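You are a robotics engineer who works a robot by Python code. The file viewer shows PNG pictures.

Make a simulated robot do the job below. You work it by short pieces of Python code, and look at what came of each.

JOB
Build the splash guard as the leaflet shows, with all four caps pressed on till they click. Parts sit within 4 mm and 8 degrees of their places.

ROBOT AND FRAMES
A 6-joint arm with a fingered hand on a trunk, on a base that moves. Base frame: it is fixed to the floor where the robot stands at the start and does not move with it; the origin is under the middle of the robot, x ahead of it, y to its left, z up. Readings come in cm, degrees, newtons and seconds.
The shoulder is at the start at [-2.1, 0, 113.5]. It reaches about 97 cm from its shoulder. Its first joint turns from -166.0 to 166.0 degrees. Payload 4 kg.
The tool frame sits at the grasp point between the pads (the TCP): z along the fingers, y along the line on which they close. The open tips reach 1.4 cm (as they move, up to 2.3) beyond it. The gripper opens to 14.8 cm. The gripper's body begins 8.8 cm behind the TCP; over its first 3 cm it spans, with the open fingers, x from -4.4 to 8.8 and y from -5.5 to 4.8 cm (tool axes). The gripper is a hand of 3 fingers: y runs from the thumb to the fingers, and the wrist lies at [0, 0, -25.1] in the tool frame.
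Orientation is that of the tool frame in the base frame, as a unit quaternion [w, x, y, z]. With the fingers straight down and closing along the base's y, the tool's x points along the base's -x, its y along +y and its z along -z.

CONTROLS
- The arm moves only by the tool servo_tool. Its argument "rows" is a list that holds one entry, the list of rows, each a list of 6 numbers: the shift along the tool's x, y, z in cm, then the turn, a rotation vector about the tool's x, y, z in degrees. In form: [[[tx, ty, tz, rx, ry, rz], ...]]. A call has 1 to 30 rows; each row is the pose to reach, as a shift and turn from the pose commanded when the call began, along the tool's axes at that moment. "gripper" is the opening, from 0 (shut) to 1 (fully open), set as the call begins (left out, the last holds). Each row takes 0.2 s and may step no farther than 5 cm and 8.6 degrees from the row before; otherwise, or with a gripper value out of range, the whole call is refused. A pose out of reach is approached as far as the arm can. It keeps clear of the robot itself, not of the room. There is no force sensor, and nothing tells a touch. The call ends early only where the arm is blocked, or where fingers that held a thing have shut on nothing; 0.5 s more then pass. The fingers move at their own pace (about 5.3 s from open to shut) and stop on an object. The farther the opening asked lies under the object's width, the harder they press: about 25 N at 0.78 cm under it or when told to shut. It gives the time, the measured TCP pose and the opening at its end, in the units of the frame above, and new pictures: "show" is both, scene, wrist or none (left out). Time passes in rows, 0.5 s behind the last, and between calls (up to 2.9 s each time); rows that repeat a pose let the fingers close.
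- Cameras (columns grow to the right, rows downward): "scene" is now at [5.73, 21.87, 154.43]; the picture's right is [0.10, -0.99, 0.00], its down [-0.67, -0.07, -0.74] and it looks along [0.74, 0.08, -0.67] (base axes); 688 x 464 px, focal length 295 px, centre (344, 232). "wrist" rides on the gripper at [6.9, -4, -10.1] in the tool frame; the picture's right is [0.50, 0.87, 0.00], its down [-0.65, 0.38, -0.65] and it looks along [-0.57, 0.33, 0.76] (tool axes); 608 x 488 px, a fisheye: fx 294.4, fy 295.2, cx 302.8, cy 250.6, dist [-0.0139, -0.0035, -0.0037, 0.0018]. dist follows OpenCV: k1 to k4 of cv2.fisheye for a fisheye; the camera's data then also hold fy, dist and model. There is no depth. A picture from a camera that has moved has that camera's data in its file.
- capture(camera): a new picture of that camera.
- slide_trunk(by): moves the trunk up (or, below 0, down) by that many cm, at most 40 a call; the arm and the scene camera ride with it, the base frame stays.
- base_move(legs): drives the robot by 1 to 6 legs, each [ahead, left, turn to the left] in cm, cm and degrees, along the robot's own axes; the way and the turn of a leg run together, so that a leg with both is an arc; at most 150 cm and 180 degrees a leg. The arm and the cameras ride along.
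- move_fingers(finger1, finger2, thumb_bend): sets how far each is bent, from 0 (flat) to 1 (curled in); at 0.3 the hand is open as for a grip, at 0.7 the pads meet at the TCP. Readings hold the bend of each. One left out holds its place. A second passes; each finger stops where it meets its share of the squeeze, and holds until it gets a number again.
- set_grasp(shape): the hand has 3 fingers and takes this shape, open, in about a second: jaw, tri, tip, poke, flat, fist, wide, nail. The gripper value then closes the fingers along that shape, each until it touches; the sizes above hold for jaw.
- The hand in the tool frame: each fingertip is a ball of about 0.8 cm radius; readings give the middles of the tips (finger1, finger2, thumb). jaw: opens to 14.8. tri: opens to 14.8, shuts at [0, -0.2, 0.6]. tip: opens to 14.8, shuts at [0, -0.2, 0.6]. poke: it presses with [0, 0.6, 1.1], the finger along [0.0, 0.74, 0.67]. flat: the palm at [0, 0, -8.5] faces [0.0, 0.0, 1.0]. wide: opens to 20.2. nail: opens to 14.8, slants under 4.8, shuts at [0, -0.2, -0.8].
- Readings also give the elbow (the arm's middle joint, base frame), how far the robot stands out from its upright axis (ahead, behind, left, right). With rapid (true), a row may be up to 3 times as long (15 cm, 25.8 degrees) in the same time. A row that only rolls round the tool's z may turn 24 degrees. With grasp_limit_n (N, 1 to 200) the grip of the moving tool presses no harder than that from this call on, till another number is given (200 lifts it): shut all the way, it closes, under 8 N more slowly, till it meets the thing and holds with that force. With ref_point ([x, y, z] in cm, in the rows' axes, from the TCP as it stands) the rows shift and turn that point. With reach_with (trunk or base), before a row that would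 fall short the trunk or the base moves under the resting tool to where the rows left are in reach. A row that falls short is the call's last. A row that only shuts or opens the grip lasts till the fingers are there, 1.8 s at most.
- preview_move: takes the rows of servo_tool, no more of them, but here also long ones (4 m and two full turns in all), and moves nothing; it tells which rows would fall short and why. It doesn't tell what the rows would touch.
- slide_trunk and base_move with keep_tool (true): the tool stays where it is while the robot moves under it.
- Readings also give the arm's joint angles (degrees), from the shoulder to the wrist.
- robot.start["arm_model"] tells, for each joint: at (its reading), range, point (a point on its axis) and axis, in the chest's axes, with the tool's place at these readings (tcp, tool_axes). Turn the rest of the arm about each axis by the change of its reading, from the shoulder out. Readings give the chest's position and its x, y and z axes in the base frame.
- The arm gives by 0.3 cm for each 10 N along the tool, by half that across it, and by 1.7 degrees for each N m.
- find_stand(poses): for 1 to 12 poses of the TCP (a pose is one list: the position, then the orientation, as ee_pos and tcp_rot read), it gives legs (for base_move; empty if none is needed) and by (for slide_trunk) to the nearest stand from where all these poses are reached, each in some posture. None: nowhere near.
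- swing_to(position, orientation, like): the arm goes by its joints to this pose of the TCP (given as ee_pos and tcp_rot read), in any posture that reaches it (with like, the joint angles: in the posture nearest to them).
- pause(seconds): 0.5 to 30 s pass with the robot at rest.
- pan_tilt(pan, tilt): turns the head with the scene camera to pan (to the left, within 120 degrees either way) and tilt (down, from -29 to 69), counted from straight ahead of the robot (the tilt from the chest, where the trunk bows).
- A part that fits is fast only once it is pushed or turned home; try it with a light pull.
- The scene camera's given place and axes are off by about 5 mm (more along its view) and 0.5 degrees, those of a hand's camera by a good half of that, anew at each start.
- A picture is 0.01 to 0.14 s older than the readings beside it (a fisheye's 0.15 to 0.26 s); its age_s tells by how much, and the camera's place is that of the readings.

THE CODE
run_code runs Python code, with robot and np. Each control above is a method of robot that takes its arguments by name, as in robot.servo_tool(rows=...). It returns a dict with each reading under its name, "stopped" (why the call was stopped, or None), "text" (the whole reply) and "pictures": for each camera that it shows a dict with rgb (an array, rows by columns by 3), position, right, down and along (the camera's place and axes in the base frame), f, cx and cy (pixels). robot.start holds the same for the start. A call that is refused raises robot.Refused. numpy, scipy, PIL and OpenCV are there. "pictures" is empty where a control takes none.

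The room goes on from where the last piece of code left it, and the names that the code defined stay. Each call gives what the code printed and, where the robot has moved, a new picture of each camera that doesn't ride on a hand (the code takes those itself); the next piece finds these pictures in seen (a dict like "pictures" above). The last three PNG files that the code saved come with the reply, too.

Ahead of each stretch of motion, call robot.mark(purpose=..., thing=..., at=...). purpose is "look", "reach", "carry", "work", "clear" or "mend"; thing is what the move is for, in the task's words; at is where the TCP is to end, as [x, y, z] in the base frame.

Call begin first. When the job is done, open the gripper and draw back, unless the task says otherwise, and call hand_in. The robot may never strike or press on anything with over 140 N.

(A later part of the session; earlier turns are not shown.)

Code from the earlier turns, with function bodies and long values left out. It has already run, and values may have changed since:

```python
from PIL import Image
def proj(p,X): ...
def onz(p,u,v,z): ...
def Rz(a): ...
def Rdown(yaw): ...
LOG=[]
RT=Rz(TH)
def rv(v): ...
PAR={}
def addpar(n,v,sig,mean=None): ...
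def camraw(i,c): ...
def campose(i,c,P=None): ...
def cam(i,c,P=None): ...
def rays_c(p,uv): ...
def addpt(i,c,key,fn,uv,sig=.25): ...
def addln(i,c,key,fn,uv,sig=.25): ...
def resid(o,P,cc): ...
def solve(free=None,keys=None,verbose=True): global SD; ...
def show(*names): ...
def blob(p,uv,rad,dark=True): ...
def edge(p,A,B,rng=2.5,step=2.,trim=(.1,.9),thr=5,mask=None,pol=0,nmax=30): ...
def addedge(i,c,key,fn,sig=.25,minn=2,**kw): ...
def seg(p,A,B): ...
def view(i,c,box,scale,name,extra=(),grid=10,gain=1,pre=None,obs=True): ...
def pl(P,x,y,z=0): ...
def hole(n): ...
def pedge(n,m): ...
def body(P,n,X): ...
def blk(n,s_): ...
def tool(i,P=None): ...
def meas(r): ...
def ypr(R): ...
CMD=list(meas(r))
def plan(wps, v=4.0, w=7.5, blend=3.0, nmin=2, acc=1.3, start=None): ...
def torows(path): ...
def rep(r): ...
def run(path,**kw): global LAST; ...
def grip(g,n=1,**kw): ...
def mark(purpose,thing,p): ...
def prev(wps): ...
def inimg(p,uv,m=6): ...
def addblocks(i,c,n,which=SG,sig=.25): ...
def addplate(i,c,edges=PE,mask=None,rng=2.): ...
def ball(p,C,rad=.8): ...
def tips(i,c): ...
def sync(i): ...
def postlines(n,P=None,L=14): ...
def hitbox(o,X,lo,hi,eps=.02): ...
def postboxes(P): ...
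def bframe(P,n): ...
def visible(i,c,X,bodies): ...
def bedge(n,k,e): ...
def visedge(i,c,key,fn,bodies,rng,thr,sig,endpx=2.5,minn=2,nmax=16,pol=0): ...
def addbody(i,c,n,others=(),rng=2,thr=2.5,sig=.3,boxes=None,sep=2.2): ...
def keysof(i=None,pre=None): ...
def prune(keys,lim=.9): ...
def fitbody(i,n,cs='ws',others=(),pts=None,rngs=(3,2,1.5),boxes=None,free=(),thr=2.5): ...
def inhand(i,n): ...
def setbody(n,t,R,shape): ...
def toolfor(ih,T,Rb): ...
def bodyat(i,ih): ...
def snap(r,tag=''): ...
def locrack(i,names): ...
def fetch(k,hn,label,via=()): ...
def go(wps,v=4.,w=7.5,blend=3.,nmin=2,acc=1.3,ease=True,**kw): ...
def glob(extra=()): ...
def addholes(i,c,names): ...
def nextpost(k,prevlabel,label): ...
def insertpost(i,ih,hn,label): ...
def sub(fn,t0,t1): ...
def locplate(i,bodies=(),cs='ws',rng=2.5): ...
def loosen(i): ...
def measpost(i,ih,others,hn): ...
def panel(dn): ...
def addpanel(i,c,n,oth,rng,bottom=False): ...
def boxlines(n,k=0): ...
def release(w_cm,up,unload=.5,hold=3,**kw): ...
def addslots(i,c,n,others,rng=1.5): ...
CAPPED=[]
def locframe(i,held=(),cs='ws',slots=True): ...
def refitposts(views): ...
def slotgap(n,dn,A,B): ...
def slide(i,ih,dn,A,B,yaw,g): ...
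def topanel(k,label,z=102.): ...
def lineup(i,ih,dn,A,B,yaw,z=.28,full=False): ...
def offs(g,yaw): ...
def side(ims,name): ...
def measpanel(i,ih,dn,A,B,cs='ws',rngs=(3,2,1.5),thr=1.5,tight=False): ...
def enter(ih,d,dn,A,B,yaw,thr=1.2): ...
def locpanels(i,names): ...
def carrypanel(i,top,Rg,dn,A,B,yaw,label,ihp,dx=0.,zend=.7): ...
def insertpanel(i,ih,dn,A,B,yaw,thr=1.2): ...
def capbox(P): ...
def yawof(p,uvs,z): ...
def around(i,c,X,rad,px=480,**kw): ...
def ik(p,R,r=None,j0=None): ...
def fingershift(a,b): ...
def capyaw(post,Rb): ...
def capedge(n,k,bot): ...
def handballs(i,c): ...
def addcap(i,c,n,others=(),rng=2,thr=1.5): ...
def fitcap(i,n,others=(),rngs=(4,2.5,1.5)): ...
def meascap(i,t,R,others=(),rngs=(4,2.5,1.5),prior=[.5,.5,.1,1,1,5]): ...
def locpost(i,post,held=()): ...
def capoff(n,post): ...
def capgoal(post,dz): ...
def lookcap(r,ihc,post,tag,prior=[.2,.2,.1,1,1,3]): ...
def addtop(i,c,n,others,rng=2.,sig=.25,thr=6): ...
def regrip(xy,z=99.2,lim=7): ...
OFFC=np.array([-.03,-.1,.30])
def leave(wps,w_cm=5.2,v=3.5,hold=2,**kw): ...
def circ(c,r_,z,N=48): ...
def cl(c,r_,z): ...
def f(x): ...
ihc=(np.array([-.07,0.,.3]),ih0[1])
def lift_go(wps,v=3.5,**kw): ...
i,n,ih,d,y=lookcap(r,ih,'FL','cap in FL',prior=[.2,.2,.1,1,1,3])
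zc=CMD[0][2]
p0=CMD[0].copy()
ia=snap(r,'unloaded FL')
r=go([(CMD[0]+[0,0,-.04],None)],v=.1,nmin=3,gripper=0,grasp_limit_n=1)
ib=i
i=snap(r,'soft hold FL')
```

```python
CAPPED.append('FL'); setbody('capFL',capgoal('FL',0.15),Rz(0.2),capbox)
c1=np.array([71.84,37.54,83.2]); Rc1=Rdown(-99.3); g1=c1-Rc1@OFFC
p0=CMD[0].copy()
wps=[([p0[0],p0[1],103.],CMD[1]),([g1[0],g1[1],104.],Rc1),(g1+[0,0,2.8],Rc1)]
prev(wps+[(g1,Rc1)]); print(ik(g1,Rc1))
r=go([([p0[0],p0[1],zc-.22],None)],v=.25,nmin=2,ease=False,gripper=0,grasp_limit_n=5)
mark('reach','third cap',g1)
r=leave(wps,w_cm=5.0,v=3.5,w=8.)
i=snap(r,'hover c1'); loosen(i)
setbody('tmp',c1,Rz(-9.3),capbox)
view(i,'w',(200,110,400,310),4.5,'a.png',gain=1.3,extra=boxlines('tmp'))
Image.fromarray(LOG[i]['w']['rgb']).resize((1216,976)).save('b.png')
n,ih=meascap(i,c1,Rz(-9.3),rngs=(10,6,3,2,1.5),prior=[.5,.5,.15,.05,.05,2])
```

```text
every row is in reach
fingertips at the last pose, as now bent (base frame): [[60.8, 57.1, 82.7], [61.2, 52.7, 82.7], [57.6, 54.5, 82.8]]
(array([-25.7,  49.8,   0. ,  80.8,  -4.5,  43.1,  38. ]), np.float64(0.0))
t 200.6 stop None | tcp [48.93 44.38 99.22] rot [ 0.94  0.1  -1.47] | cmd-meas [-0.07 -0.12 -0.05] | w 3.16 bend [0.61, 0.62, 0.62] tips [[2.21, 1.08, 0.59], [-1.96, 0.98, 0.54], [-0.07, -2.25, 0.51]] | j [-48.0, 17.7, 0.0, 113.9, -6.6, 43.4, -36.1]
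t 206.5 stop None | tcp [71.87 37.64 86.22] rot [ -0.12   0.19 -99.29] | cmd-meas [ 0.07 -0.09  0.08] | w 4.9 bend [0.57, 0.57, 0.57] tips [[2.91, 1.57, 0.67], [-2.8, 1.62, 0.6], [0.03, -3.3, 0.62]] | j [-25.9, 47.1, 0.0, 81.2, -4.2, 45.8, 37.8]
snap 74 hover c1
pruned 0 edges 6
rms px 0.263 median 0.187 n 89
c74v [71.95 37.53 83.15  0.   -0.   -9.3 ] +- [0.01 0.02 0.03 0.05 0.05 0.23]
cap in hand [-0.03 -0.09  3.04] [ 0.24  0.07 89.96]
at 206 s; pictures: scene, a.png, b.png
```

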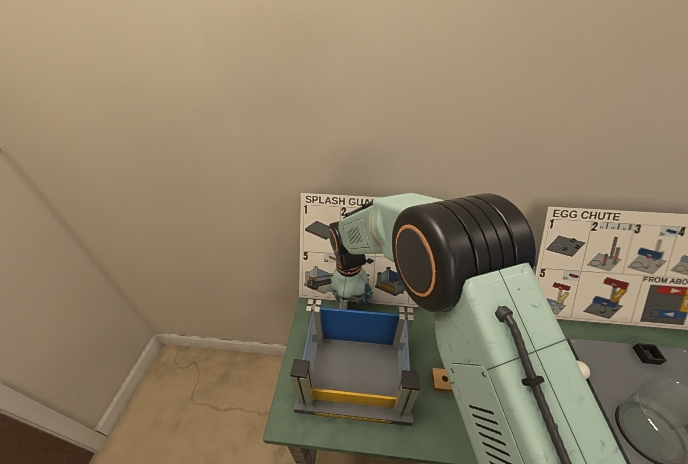

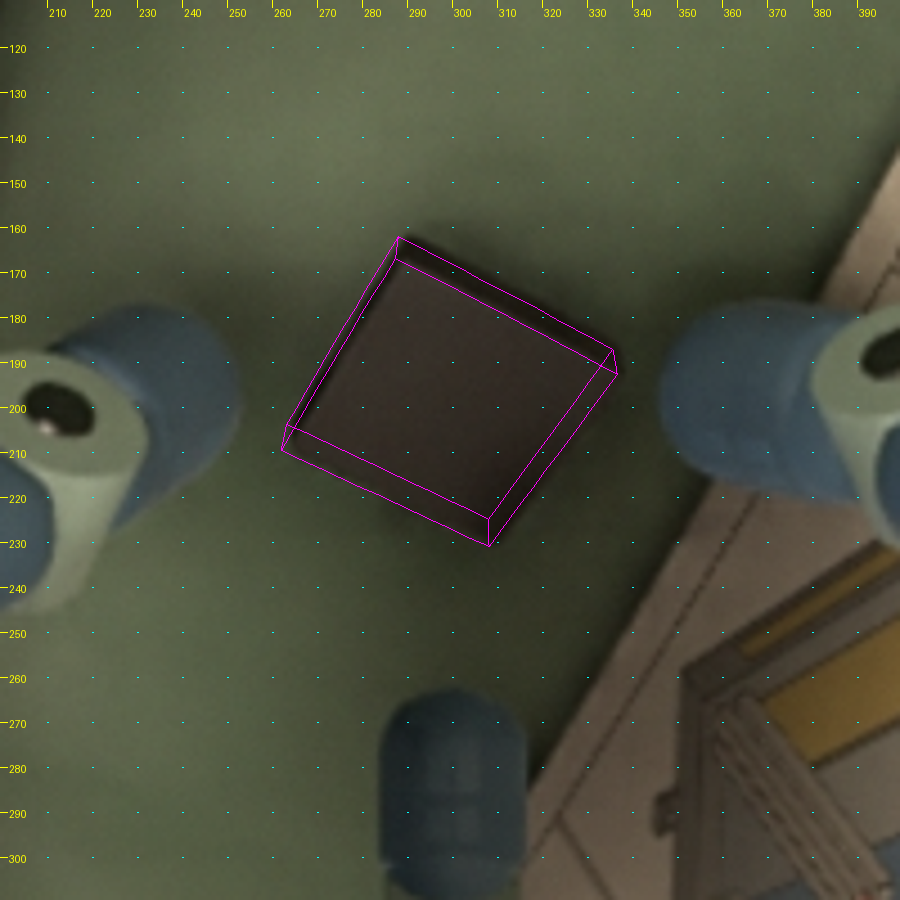

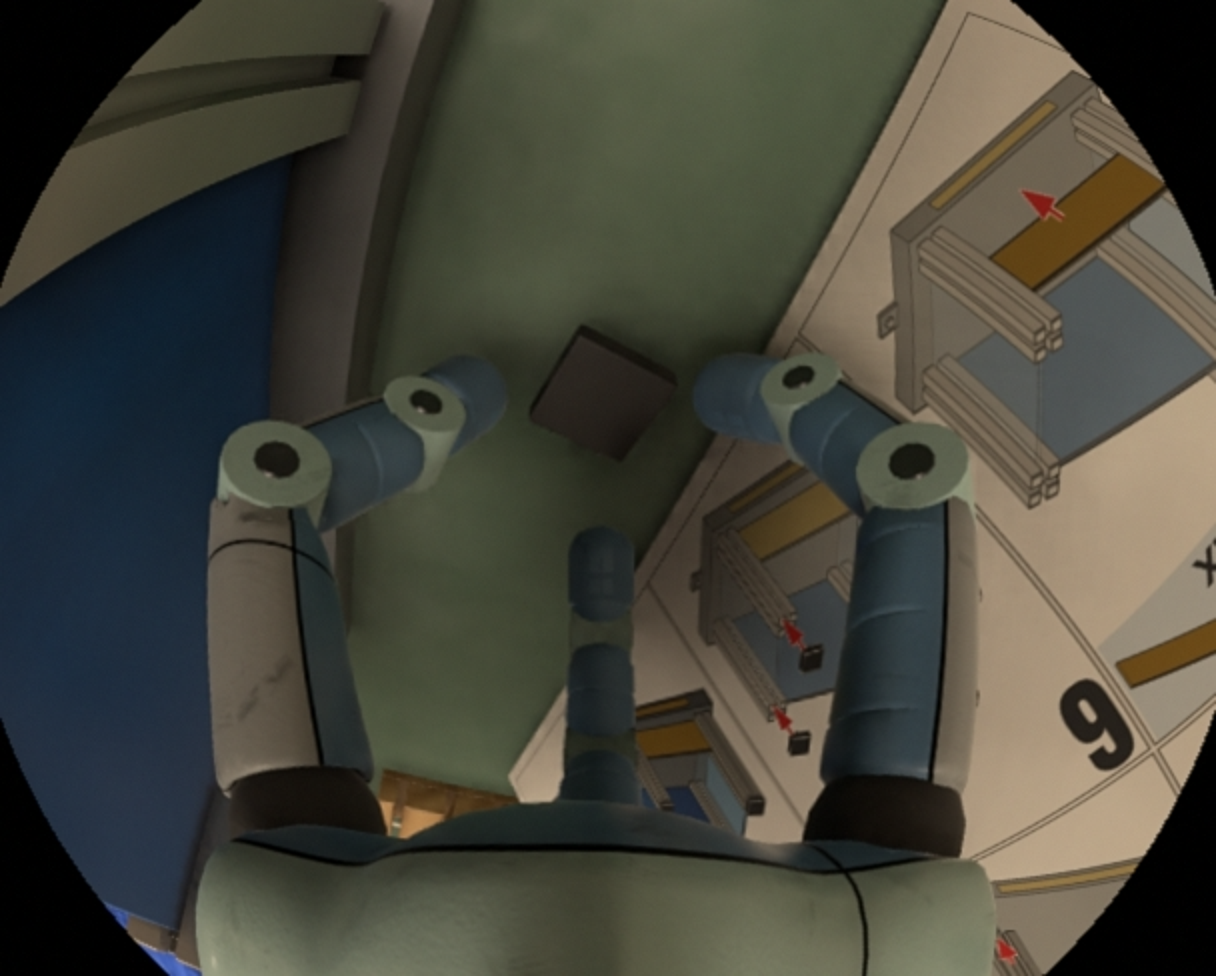

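```python
print([onz(cam(i,'w'),*q,82.2) for q in [(330,265),(385,169),(450,45)]])
r=go([(CMD[0]+[0,0,-2.75],None)],v=.7)
i=snap(r,'at c1'); loosen(i)
n,ih=meascap(i,PAR[n][:3],Rz(-9.3),rngs=(6,3,2,1.5),prior=[.5,.5,.15,.05,.05,2])
if np.linalg.norm(ih[0][:2])<.4:
    r=go([(CMD[0]+[0,0,np.clip(.3-ih[0][2],-.1,.03)],None)],nmin=3,ease=False,gripper=0,grasp_limit_n=9)
    i=snap(r,'c1 gripped'); loosen(i)
    n,ih=meascap(i,*bodyat(i,ihc),rngs=(6,3,2,1.5),prior=[.5,.5,.15,1,1,5])
view(i,'w',(230,150,380,290),6,'a.png',gain=1.5)
Image.fromarray(LOG[i]['w']['rgb']).resize((1216,976)).save('b.png')
```

```text
[array([75.76, 33.02, 82.2 ]), array([75.68, 40.66, 82.2 ]), array([75.58, 48.44, 82.2 ])]
t 208.0 stop None | tcp [71.91 37.55 83.53] rot [ -0.12   0.19 -99.29] | cmd-meas [0.04 0.01 0.02] | w 4.93 bend [0.57, 0.57, 0.57] tips [[2.91, 1.57, 0.67], [-2.8, 1.62, 0.6], [0.03, -3.3, 0.62]] | j [-25.8, 49.8, 0.0, 80.8, -4.5, 43.3, 38.0]
snap 75 at c1
pruned 0 edges 5
rms px 0.227 median 0.18 n 70
c75v [71.79 37.56 83.37 -0.   -0.01 -9.12] +- [0.01 0.02 0.03 0.05 0.05 0.21]
cap in hand [-0.02 -0.08  0.28] [ 0.19 -0.05 90.07]
t 209.8 stop None | tcp [71.96 37.56 83.46] rot [ -0.12   0.19 -99.21] | cmd-meas [-0.02 -0.01  0.11] | w 3.0 bend [0.62, 0.62, 0.63] tips [[2.1, 1.25, 0.47], [-2.12, 1.21, 0.52], [0.03, -1.98, 0.52]] | j [-25.8, 49.8, 0.0, 80.9, -4.4, 43.3, 37.9]
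snap 76 c1 gripped
pruned 0 edges 6
rms px 0.23 median 0.206 n 43
c76v [  71.96   37.33   83.24   -1.52    0.79 -100.11] +- [0.01 0.02 0.03 0.47 0.39 0.25]
cap in hand [-0.17  0.08  0.31] [-0.3  -1.59 -0.82]
at 210 s; pictures: scene, a.png, b.png
```

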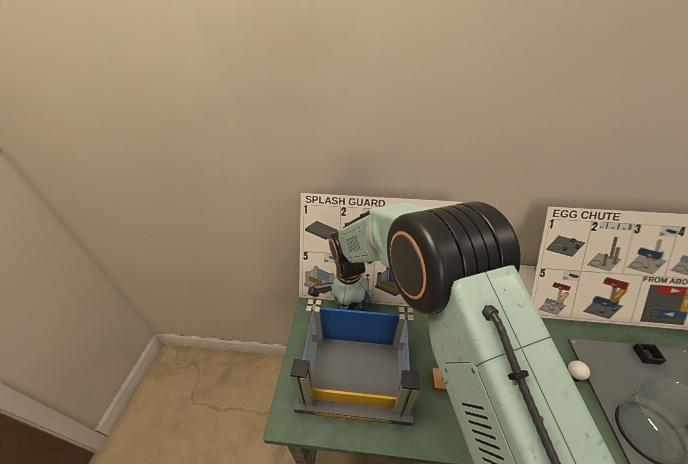

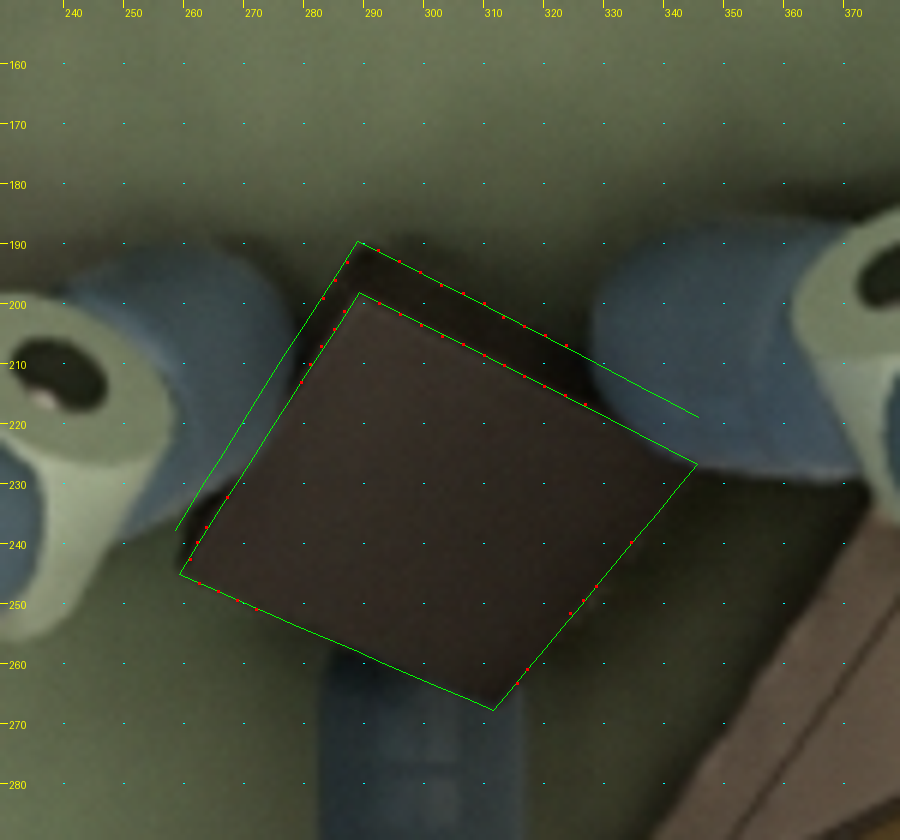

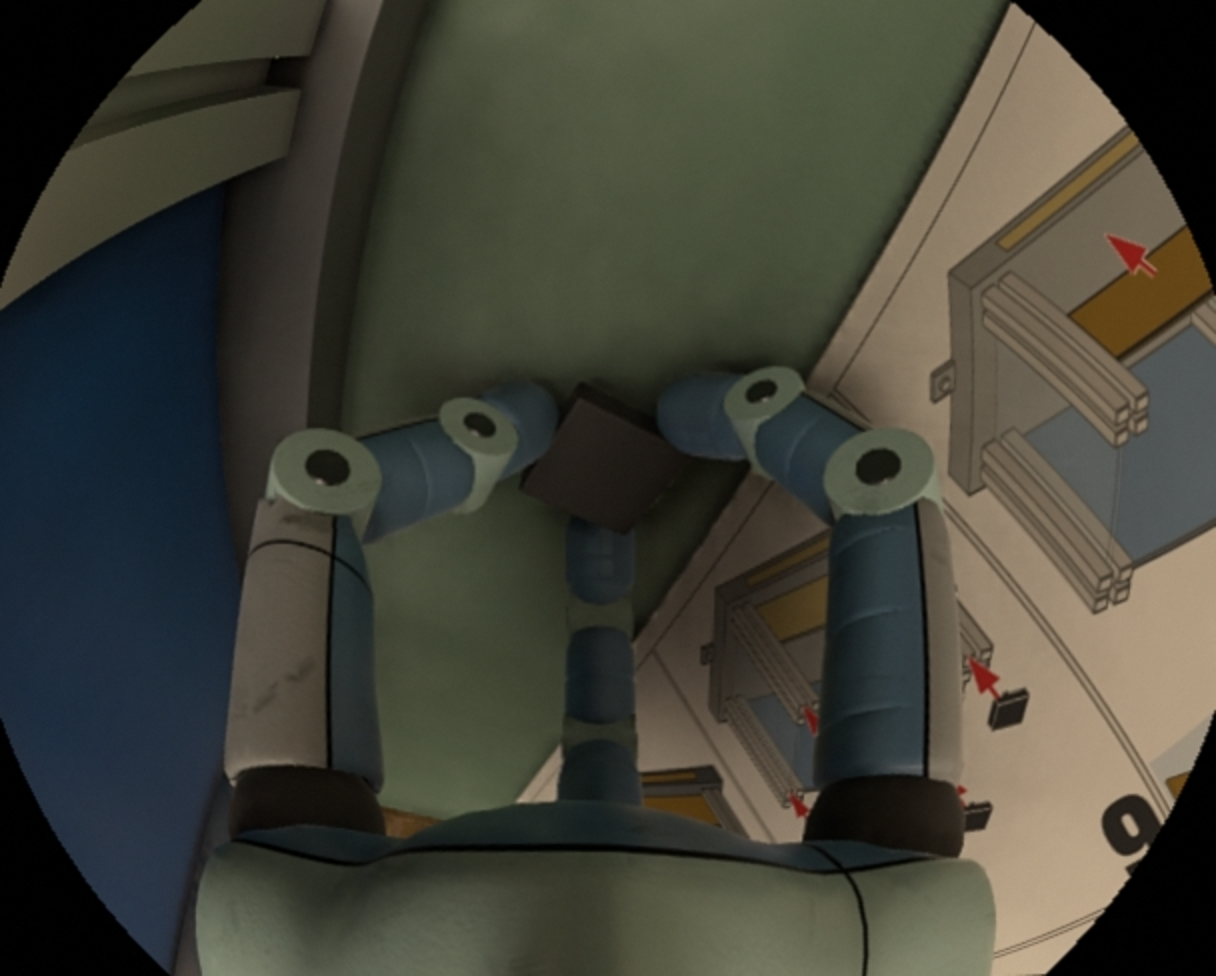

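```python
Rt=Rdown(-89.0); T=capgoal('BL',1.05)-Rt@ih[0]; print(T)
p0=CMD[0].copy()
wps=[([p0[0],p0[1],103.3],CMD[1]),([T[0],T[1],103.3],Rt),(T,Rt)]
prev(wps)
mark('carry','third cap',T-[0,0,1])
r=go(wps,v=3.,blend=2.5)
i,n,ih,d,y=lookcap(r,ih,'BL','cap at BL',prior=[.3,.3,.15,1,1,3])
Image.fromarray(LOG[i]['w']['rgb']).resize((1216,976)).save('b.png')
```

```text
[ 62.71  44.46 100.2 ]
every row is in reach
fingertips at the last pose, as now bent (base frame): [[49.9, 61.4, 99.5], [51.0, 57.4, 99.5], [47.4, 58.5, 99.6]]
t 213.3 stop None | tcp [62.76 44.49 99.98] rot [ -0.16   0.02 -88.95] | cmd-meas [-0.05 -0.02  0.22] | w 3.01 bend [0.62, 0.62, 0.63] tips [[2.1, 1.25, 0.47], [-1.98, 1.25, 0.44], [0.05, -1.88, 0.46]] | j [-37.7, 29.7, 0.0, 89.7, -5.4, 55.2, 39.5]
snap 77 cap at BL
pruned 1 of 29
rms px 0.368 median 0.216 n 244
vw77 [-0.07 -0.14 -0.14 -0.02 -0.18  0.05] +- [0.02 0.01 0.02 0.04 0.04 0.03]
pruned 0 edges 6
rms px 0.19 median 0.117 n 54
c77v [ 62.94  44.33  99.83  -1.17  -0.19 -89.21] +- [0.01 0.02 0.03 0.38 0.46 0.23]
cap in hand [-0.14  0.15  0.28] [ 0.1  -1.01 -0.3 ]
cap underside - post top [0.15 0.02 0.99] tilt [-1.17 -0.19] yaw 0.56
tool [ 62.79  44.47 100.11] cmd [ 62.71  44.46 100.2 ]
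at 213 s; pictures: scene, a.png, b.png
```

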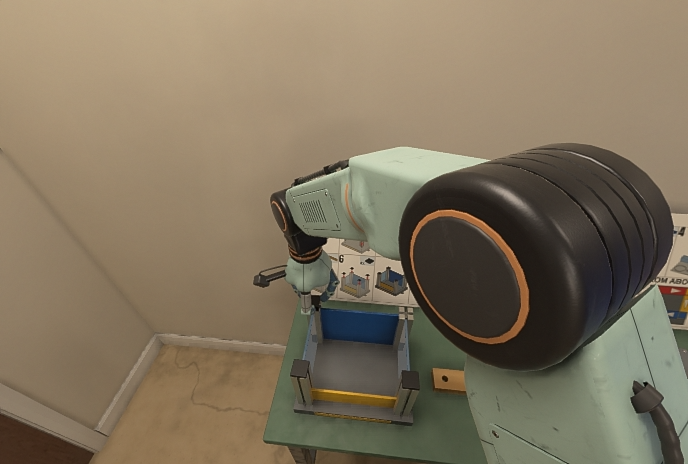

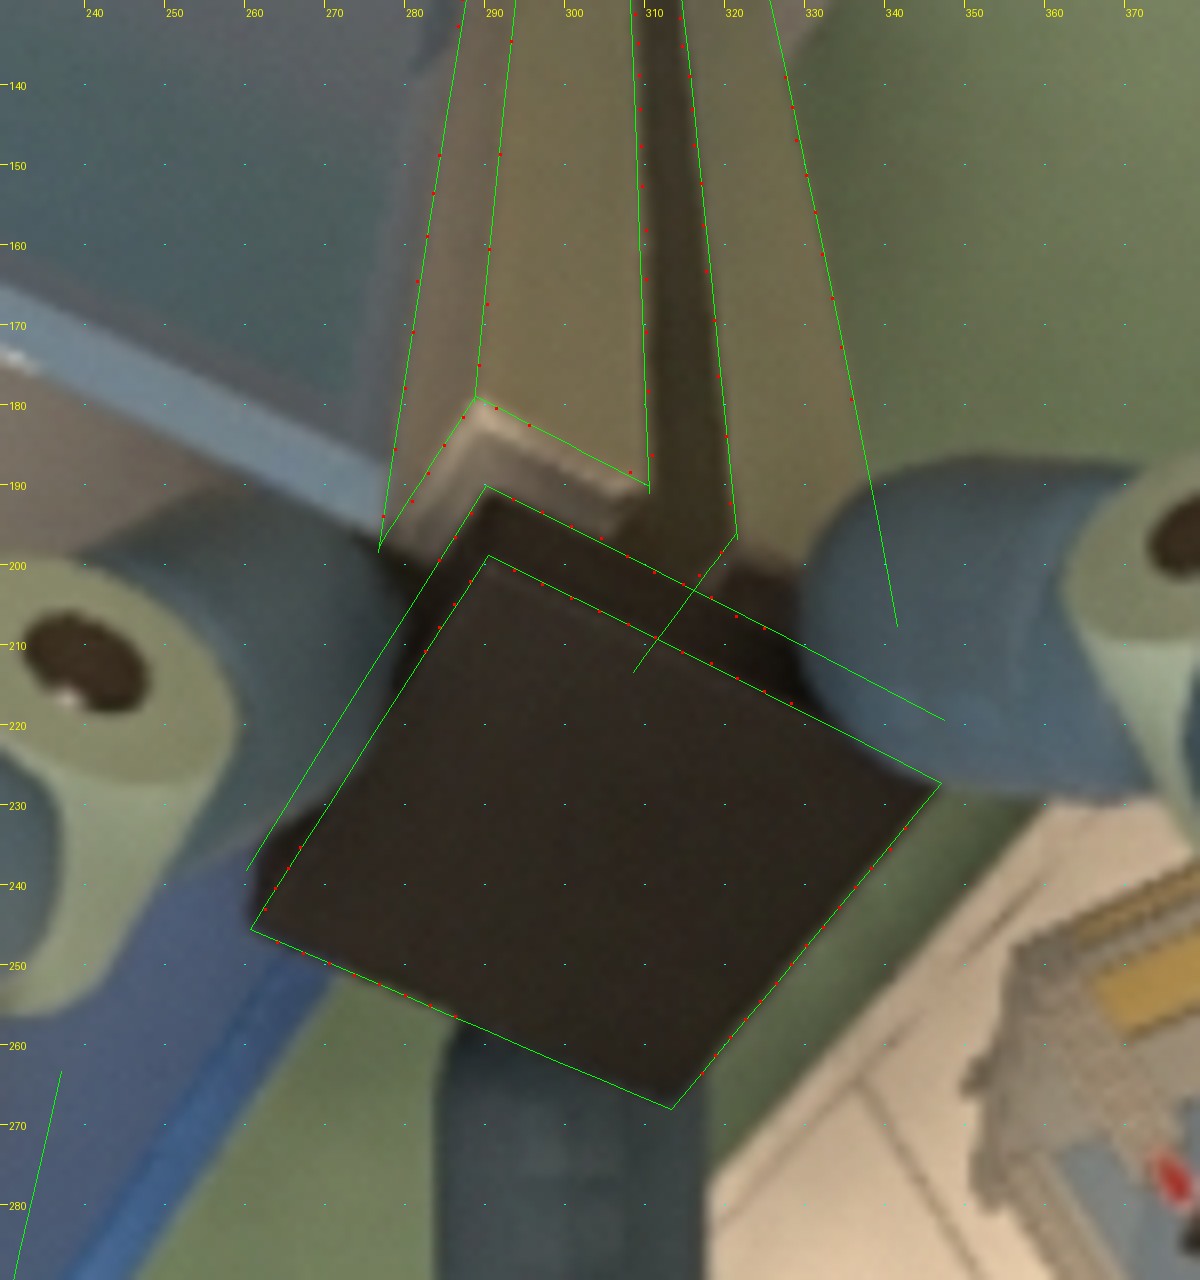

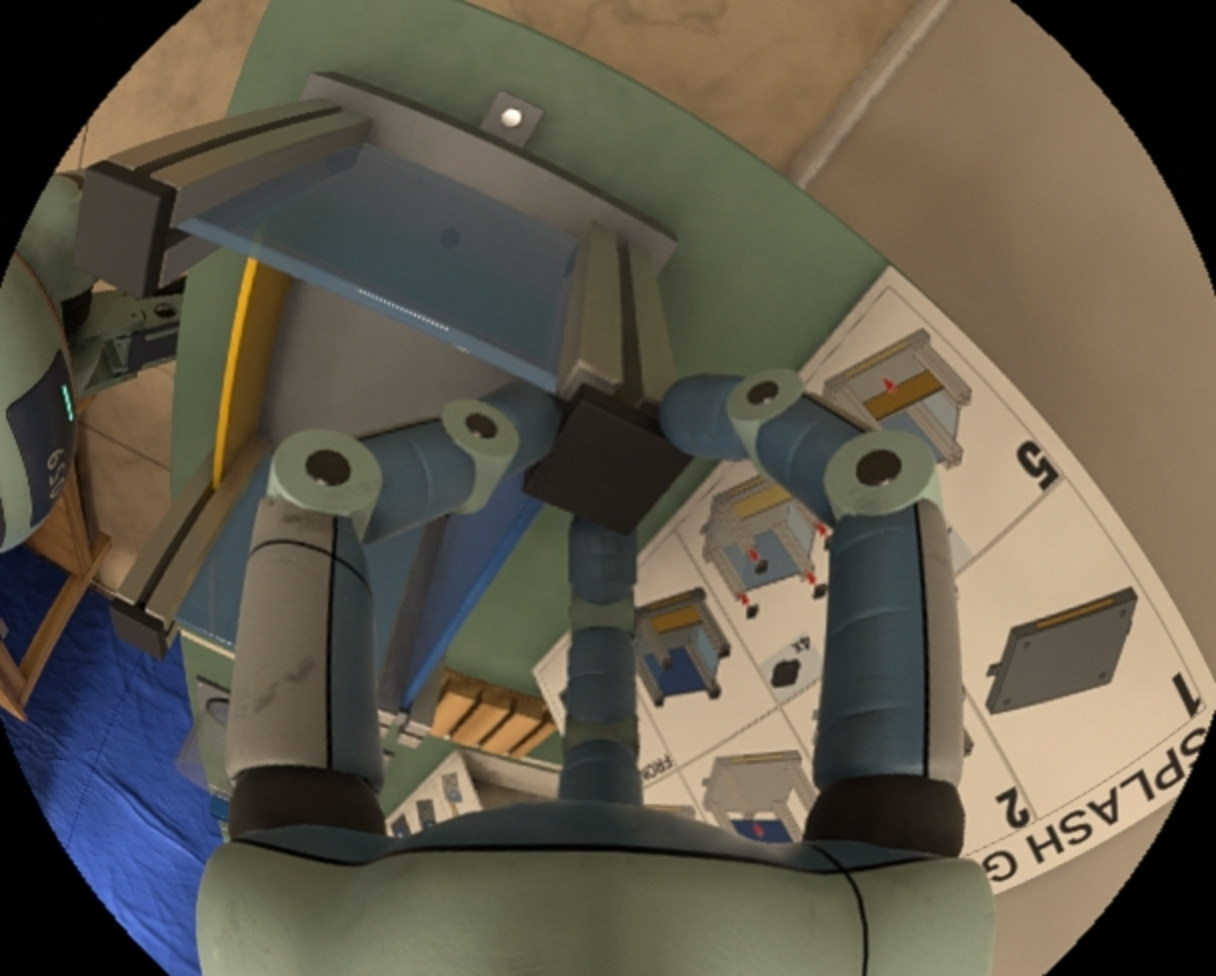

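```python
Rn=rv([.5,0,-.5])@CMD[1]
p1=CMD[0]+[-.14,-.02,0]
r=go([(p1+[0,0,-.2],Rn),(p1+[0,0,-.87],Rn)],v=.25,blend=.1)
i,n,ih,d,y=lookcap(r,ih,'BL','cap in BL',prior=[.2,.2,.1,1,1,3])
side([view(k,'w',(245,165,355,275),7,None,gain=1.6,obs=False) for k in (69,i)],'a.png')
```

```text
t 214.6 stop None | tcp [62.59 44.46 99.36] rot [  0.32  -0.04 -89.53] | cmd-meas [-0.02 -0.01 -0.03] | w 2.84 bend [0.62, 0.62, 0.64] tips [[2.04, 1.16, 0.53], [-1.98, 1.25, 0.44], [-0.02, -1.89, 0.6]] | j [-37.5, 30.0, 0.0, 90.6, -4.9, 53.7, 39.5]
snap 78 cap in BL
pruned 0 of 28
rms px 0.387 median 0.23 n 236
vw78 [-0.02 -0.03 -0.02  0.03 -0.07 -0.04] +- [0.02 0.01 0.02 0.04 0.05 0.04]
pruned 1 edges 5
rms px 0.134 median 0.095 n 50
c78v [ 62.81  44.31  99.13  -0.08  -0.27 -89.75] +- [0.01 0.02 0.03 0.39 0.46 0.26]
cap in hand [-0.11  0.12  0.23] [ 0.24 -0.53 -0.29]
cap underside - post top [0.02 0.01 0.29] tilt [-0.08 -0.27] yaw 0.02
tool [62.69 44.42 99.36] cmd [62.57 44.44 99.33]
at 215 s; pictures: scene, a.png
```

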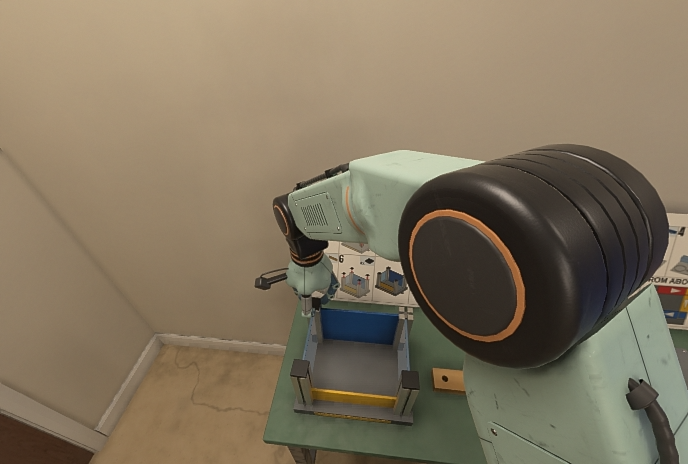

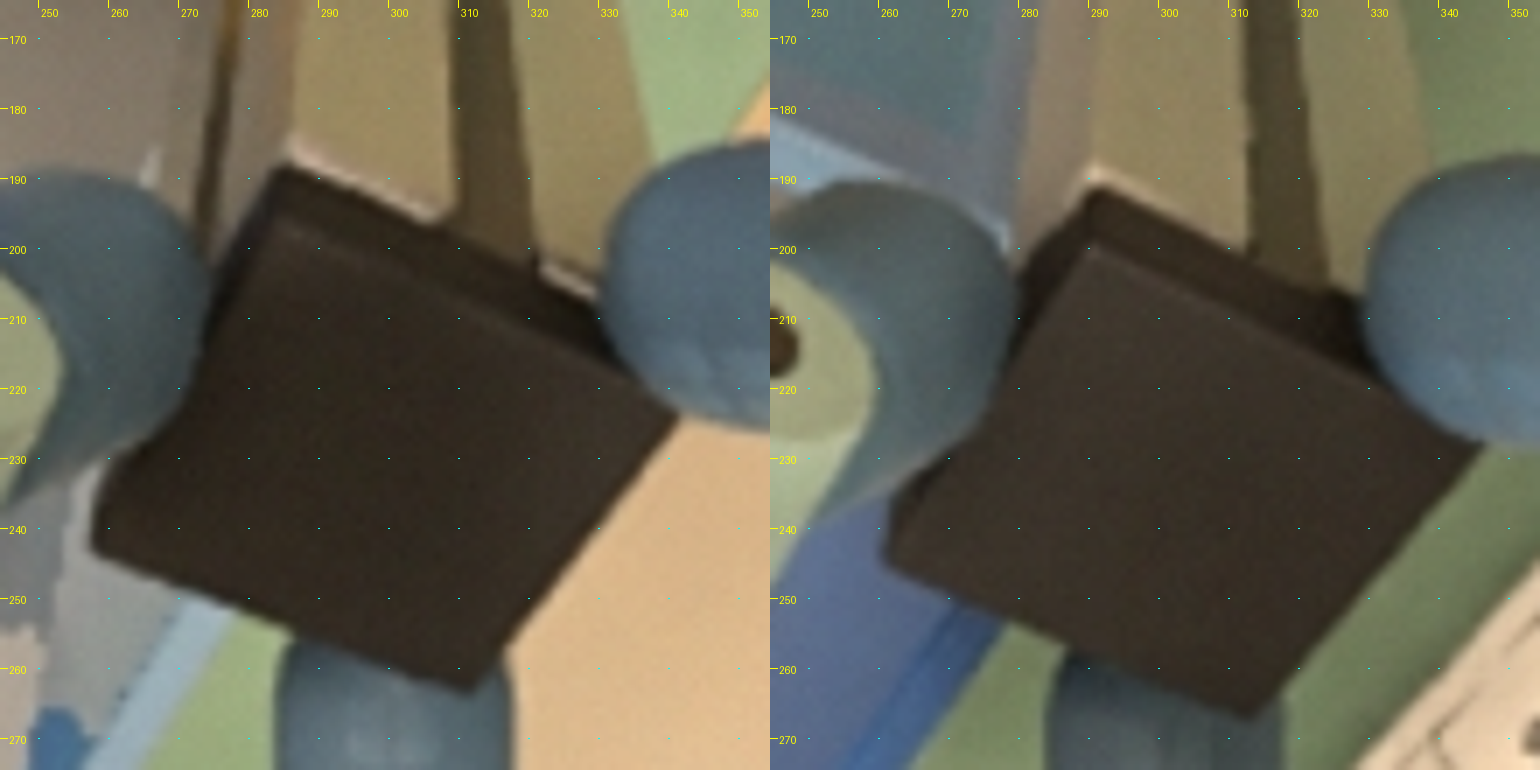

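```python
def presscheck(post,name,ih):
    zc=CMD[0][2]; p0=CMD[0].copy()
    mark('work','cap on %s post'%name,CMD[0]+[0,0,-.3])
    r=run([(p0+[0,0,dz],CMD[1]) for dz in (-.05,-.15,-.4,-.7,-1.0,-1.25,-1.35)],gripper=0,grasp_limit_n=32)
    ia=snap(r,'cap pressed '+post)
    r=run([(p0+[0,0,dz],CMD[1]) for dz in (-.65,-.2)],gripper=0,grasp_limit_n=12)
    ib=snap(r,'unloaded '+post)
    r=run([(p0+[0,0,dz],CMD[1]) for dz in (-.15,-.05,.2,.43,.45)],gripper=0,grasp_limit_n=1.3)
    ic=snap(r,'cap pulled '+post)
    side([view(k,'w',(245,165,355,275),5,None,gain=1.6,obs=False) for k in (ia,ib,ic)],'a.png')
    return zc,r,ic
zc,r,i=presscheck('BL','back-left',ih)
```

```text
t 216.1 stop None | tcp [62.57 44.37 98.92] rot [  0.53  -0.31 -89.53] | cmd-meas [ 0.    0.08 -0.94] | w 3.11 bend [0.63, 0.63, 0.64] tips [[2.08, 1.02, 0.43], [-1.98, 1.09, 0.36], [-0.03, -1.54, 0.37]] | j [-37.5, 30.4, 0.0, 91.0, -4.9, 52.8, 39.6]
snap 79 cap pressed BL
t 217.0 stop None | tcp [62.46 44.45 99.08] rot [  0.5    0.1  -89.53] | cmd-meas [ 0.11 -0.01  0.05] | w 3.04 bend [0.62, 0.63, 0.63] tips [[1.99, 1.08, 0.49], [-1.98, 1.09, 0.36], [-0.04, -1.62, 0.46]] | j [-37.5, 30.1, 0.0, 90.9, -4.8, 53.4, 39.5]
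snap 80 unloaded BL
t 218.5 stop None | tcp [62.64 44.58 99.53] rot [  0.52   0.26 -89.53] | cmd-meas [-0.07 -0.13  0.25] | w 3.08 bend [0.61, 0.61, 0.63] tips [[2.19, 1.21, 0.67], [-2.15, 1.23, 0.65], [-0.06, -1.94, 0.53]] | j [-37.5, 29.8, 0.0, 90.5, -4.7, 54.2, 39.4]
snap 81 cap pulled BL
at 218 s; pictures: scene, a.png
```

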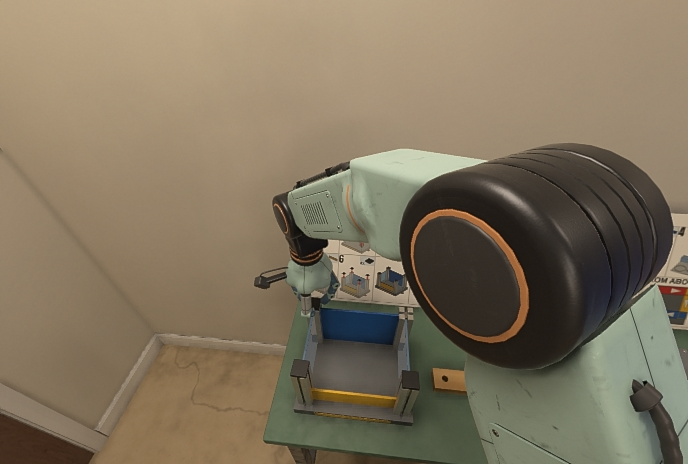

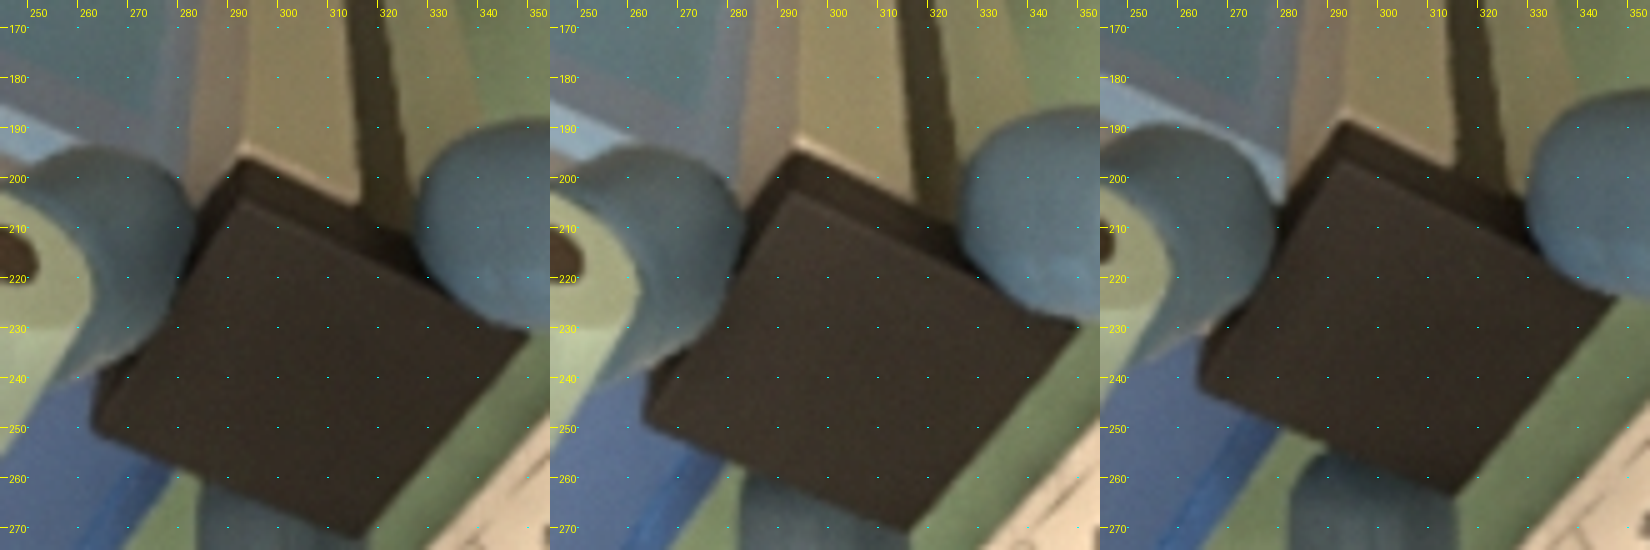

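```python
p0=CMD[0].copy()
r=run([(p0+[.08*min(k,2)/2,0,dz],CMD[1]) for k,dz in enumerate((0,.03,.2,.38,.4))],gripper=0,grasp_limit_n=4)
ia=i; i=snap(r,'cap pulled BL 2')
side([view(k,'w',(235,165,355,275),6.5,None,gain=1.6,obs=False) for k in (ia,i)],'a.png')
```

```text
t 219.6 stop None | tcp [ 62.69  44.44 100.01] rot [  0.52   0.26 -89.53] | cmd-meas [-0.04  0.    0.17] | w 2.94 bend [0.62, 0.61, 0.63] tips [[2.13, 1.14, 0.56], [-2.26, 1.05, 0.61], [0.04, -1.88, 0.54]] | j [-37.5, 29.5, 0.0, 90.1, -4.6, 54.8, 39.3]
snap 82 cap pulled BL 2
at 220 s; pictures: scene, a.png
```

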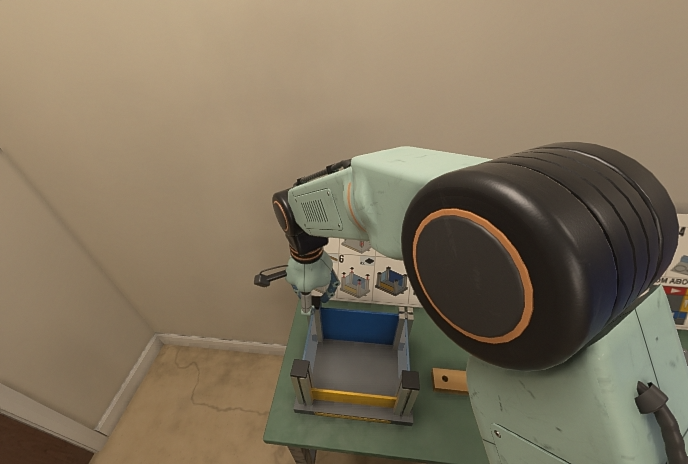

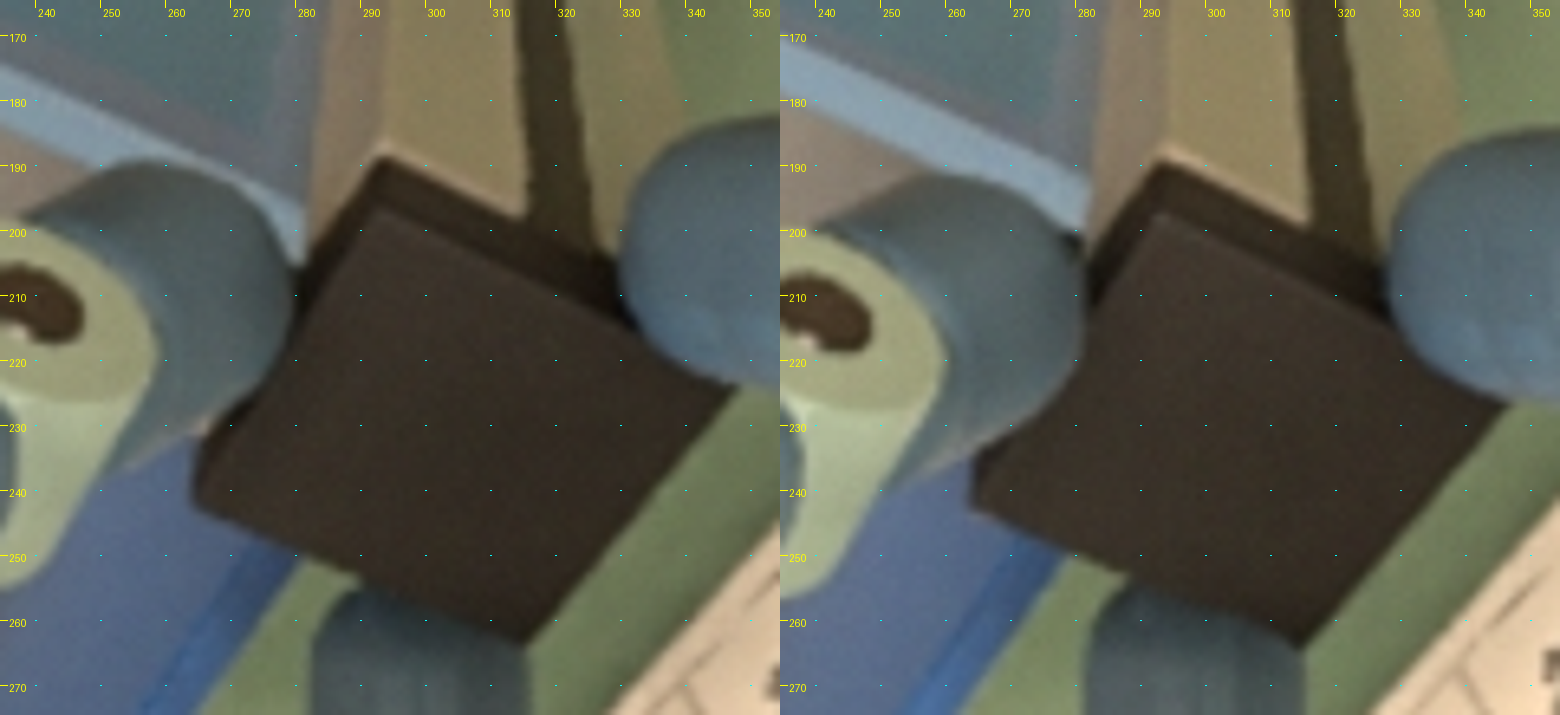

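```python
Image.fromarray(LOG[0]['s']['rgb']).resize((1376,928),Image.LANCZOS).save('a.png')
c4=RT.T@np.array([103.5,-41.7,83.2]); print(c4, proj(cam(0,'s'),c4))
u,v=np.round(proj(cam(0,'s'),c4)).astype(int)
view(0,'s',(u-70,v-80,u+110,v+70),6,'b.png',gain=1.2,obs=False)
Image.fromarray(LOG[0]['w']['rgb']).resize((1216,976),Image.LANCZOS).save('c.png')
print(robot.start['text'][:1500])
```

```text
[ 89.41 -66.76  83.2 ] [535.84 209.94]
time_s: 0.0
ee_pos: [38.48, -14.49, 112.0]
tcp_rot: [-0.001, 0.0, 1.0, 0.0]
grip_width: 14.8
shape: jaw
bend: [0.3, 0.3, 0.3]
fingertips: [[7.11, 4.09, 0.59], [-7.18, 4.13, 0.58], [-0.01, -8.22, 0.59]]
joint angles: [21.2, 4.2, 0.0, 106.6, 2.9, 62.7, -112.3]
elbow: [8.05, -2.45, 149.4]
trunk travel left (down, up): [-28.4, 3.3]
robot x, y, heading: [-0.46, 0.18, -0.1]
stands out: [46.8, 27.1, 33.0, 26.0]
chest position: [-5.15, -0.02, 113.88]
chest axes: [[0.9925, 0.0, -0.1221], [0.0, 1.0, 0.0], [0.1221, 0.0, 0.9925]]
head pan, tilt: [5.8, 42.2]
at 220 s; pictures: a.png, b.png, c.png
```

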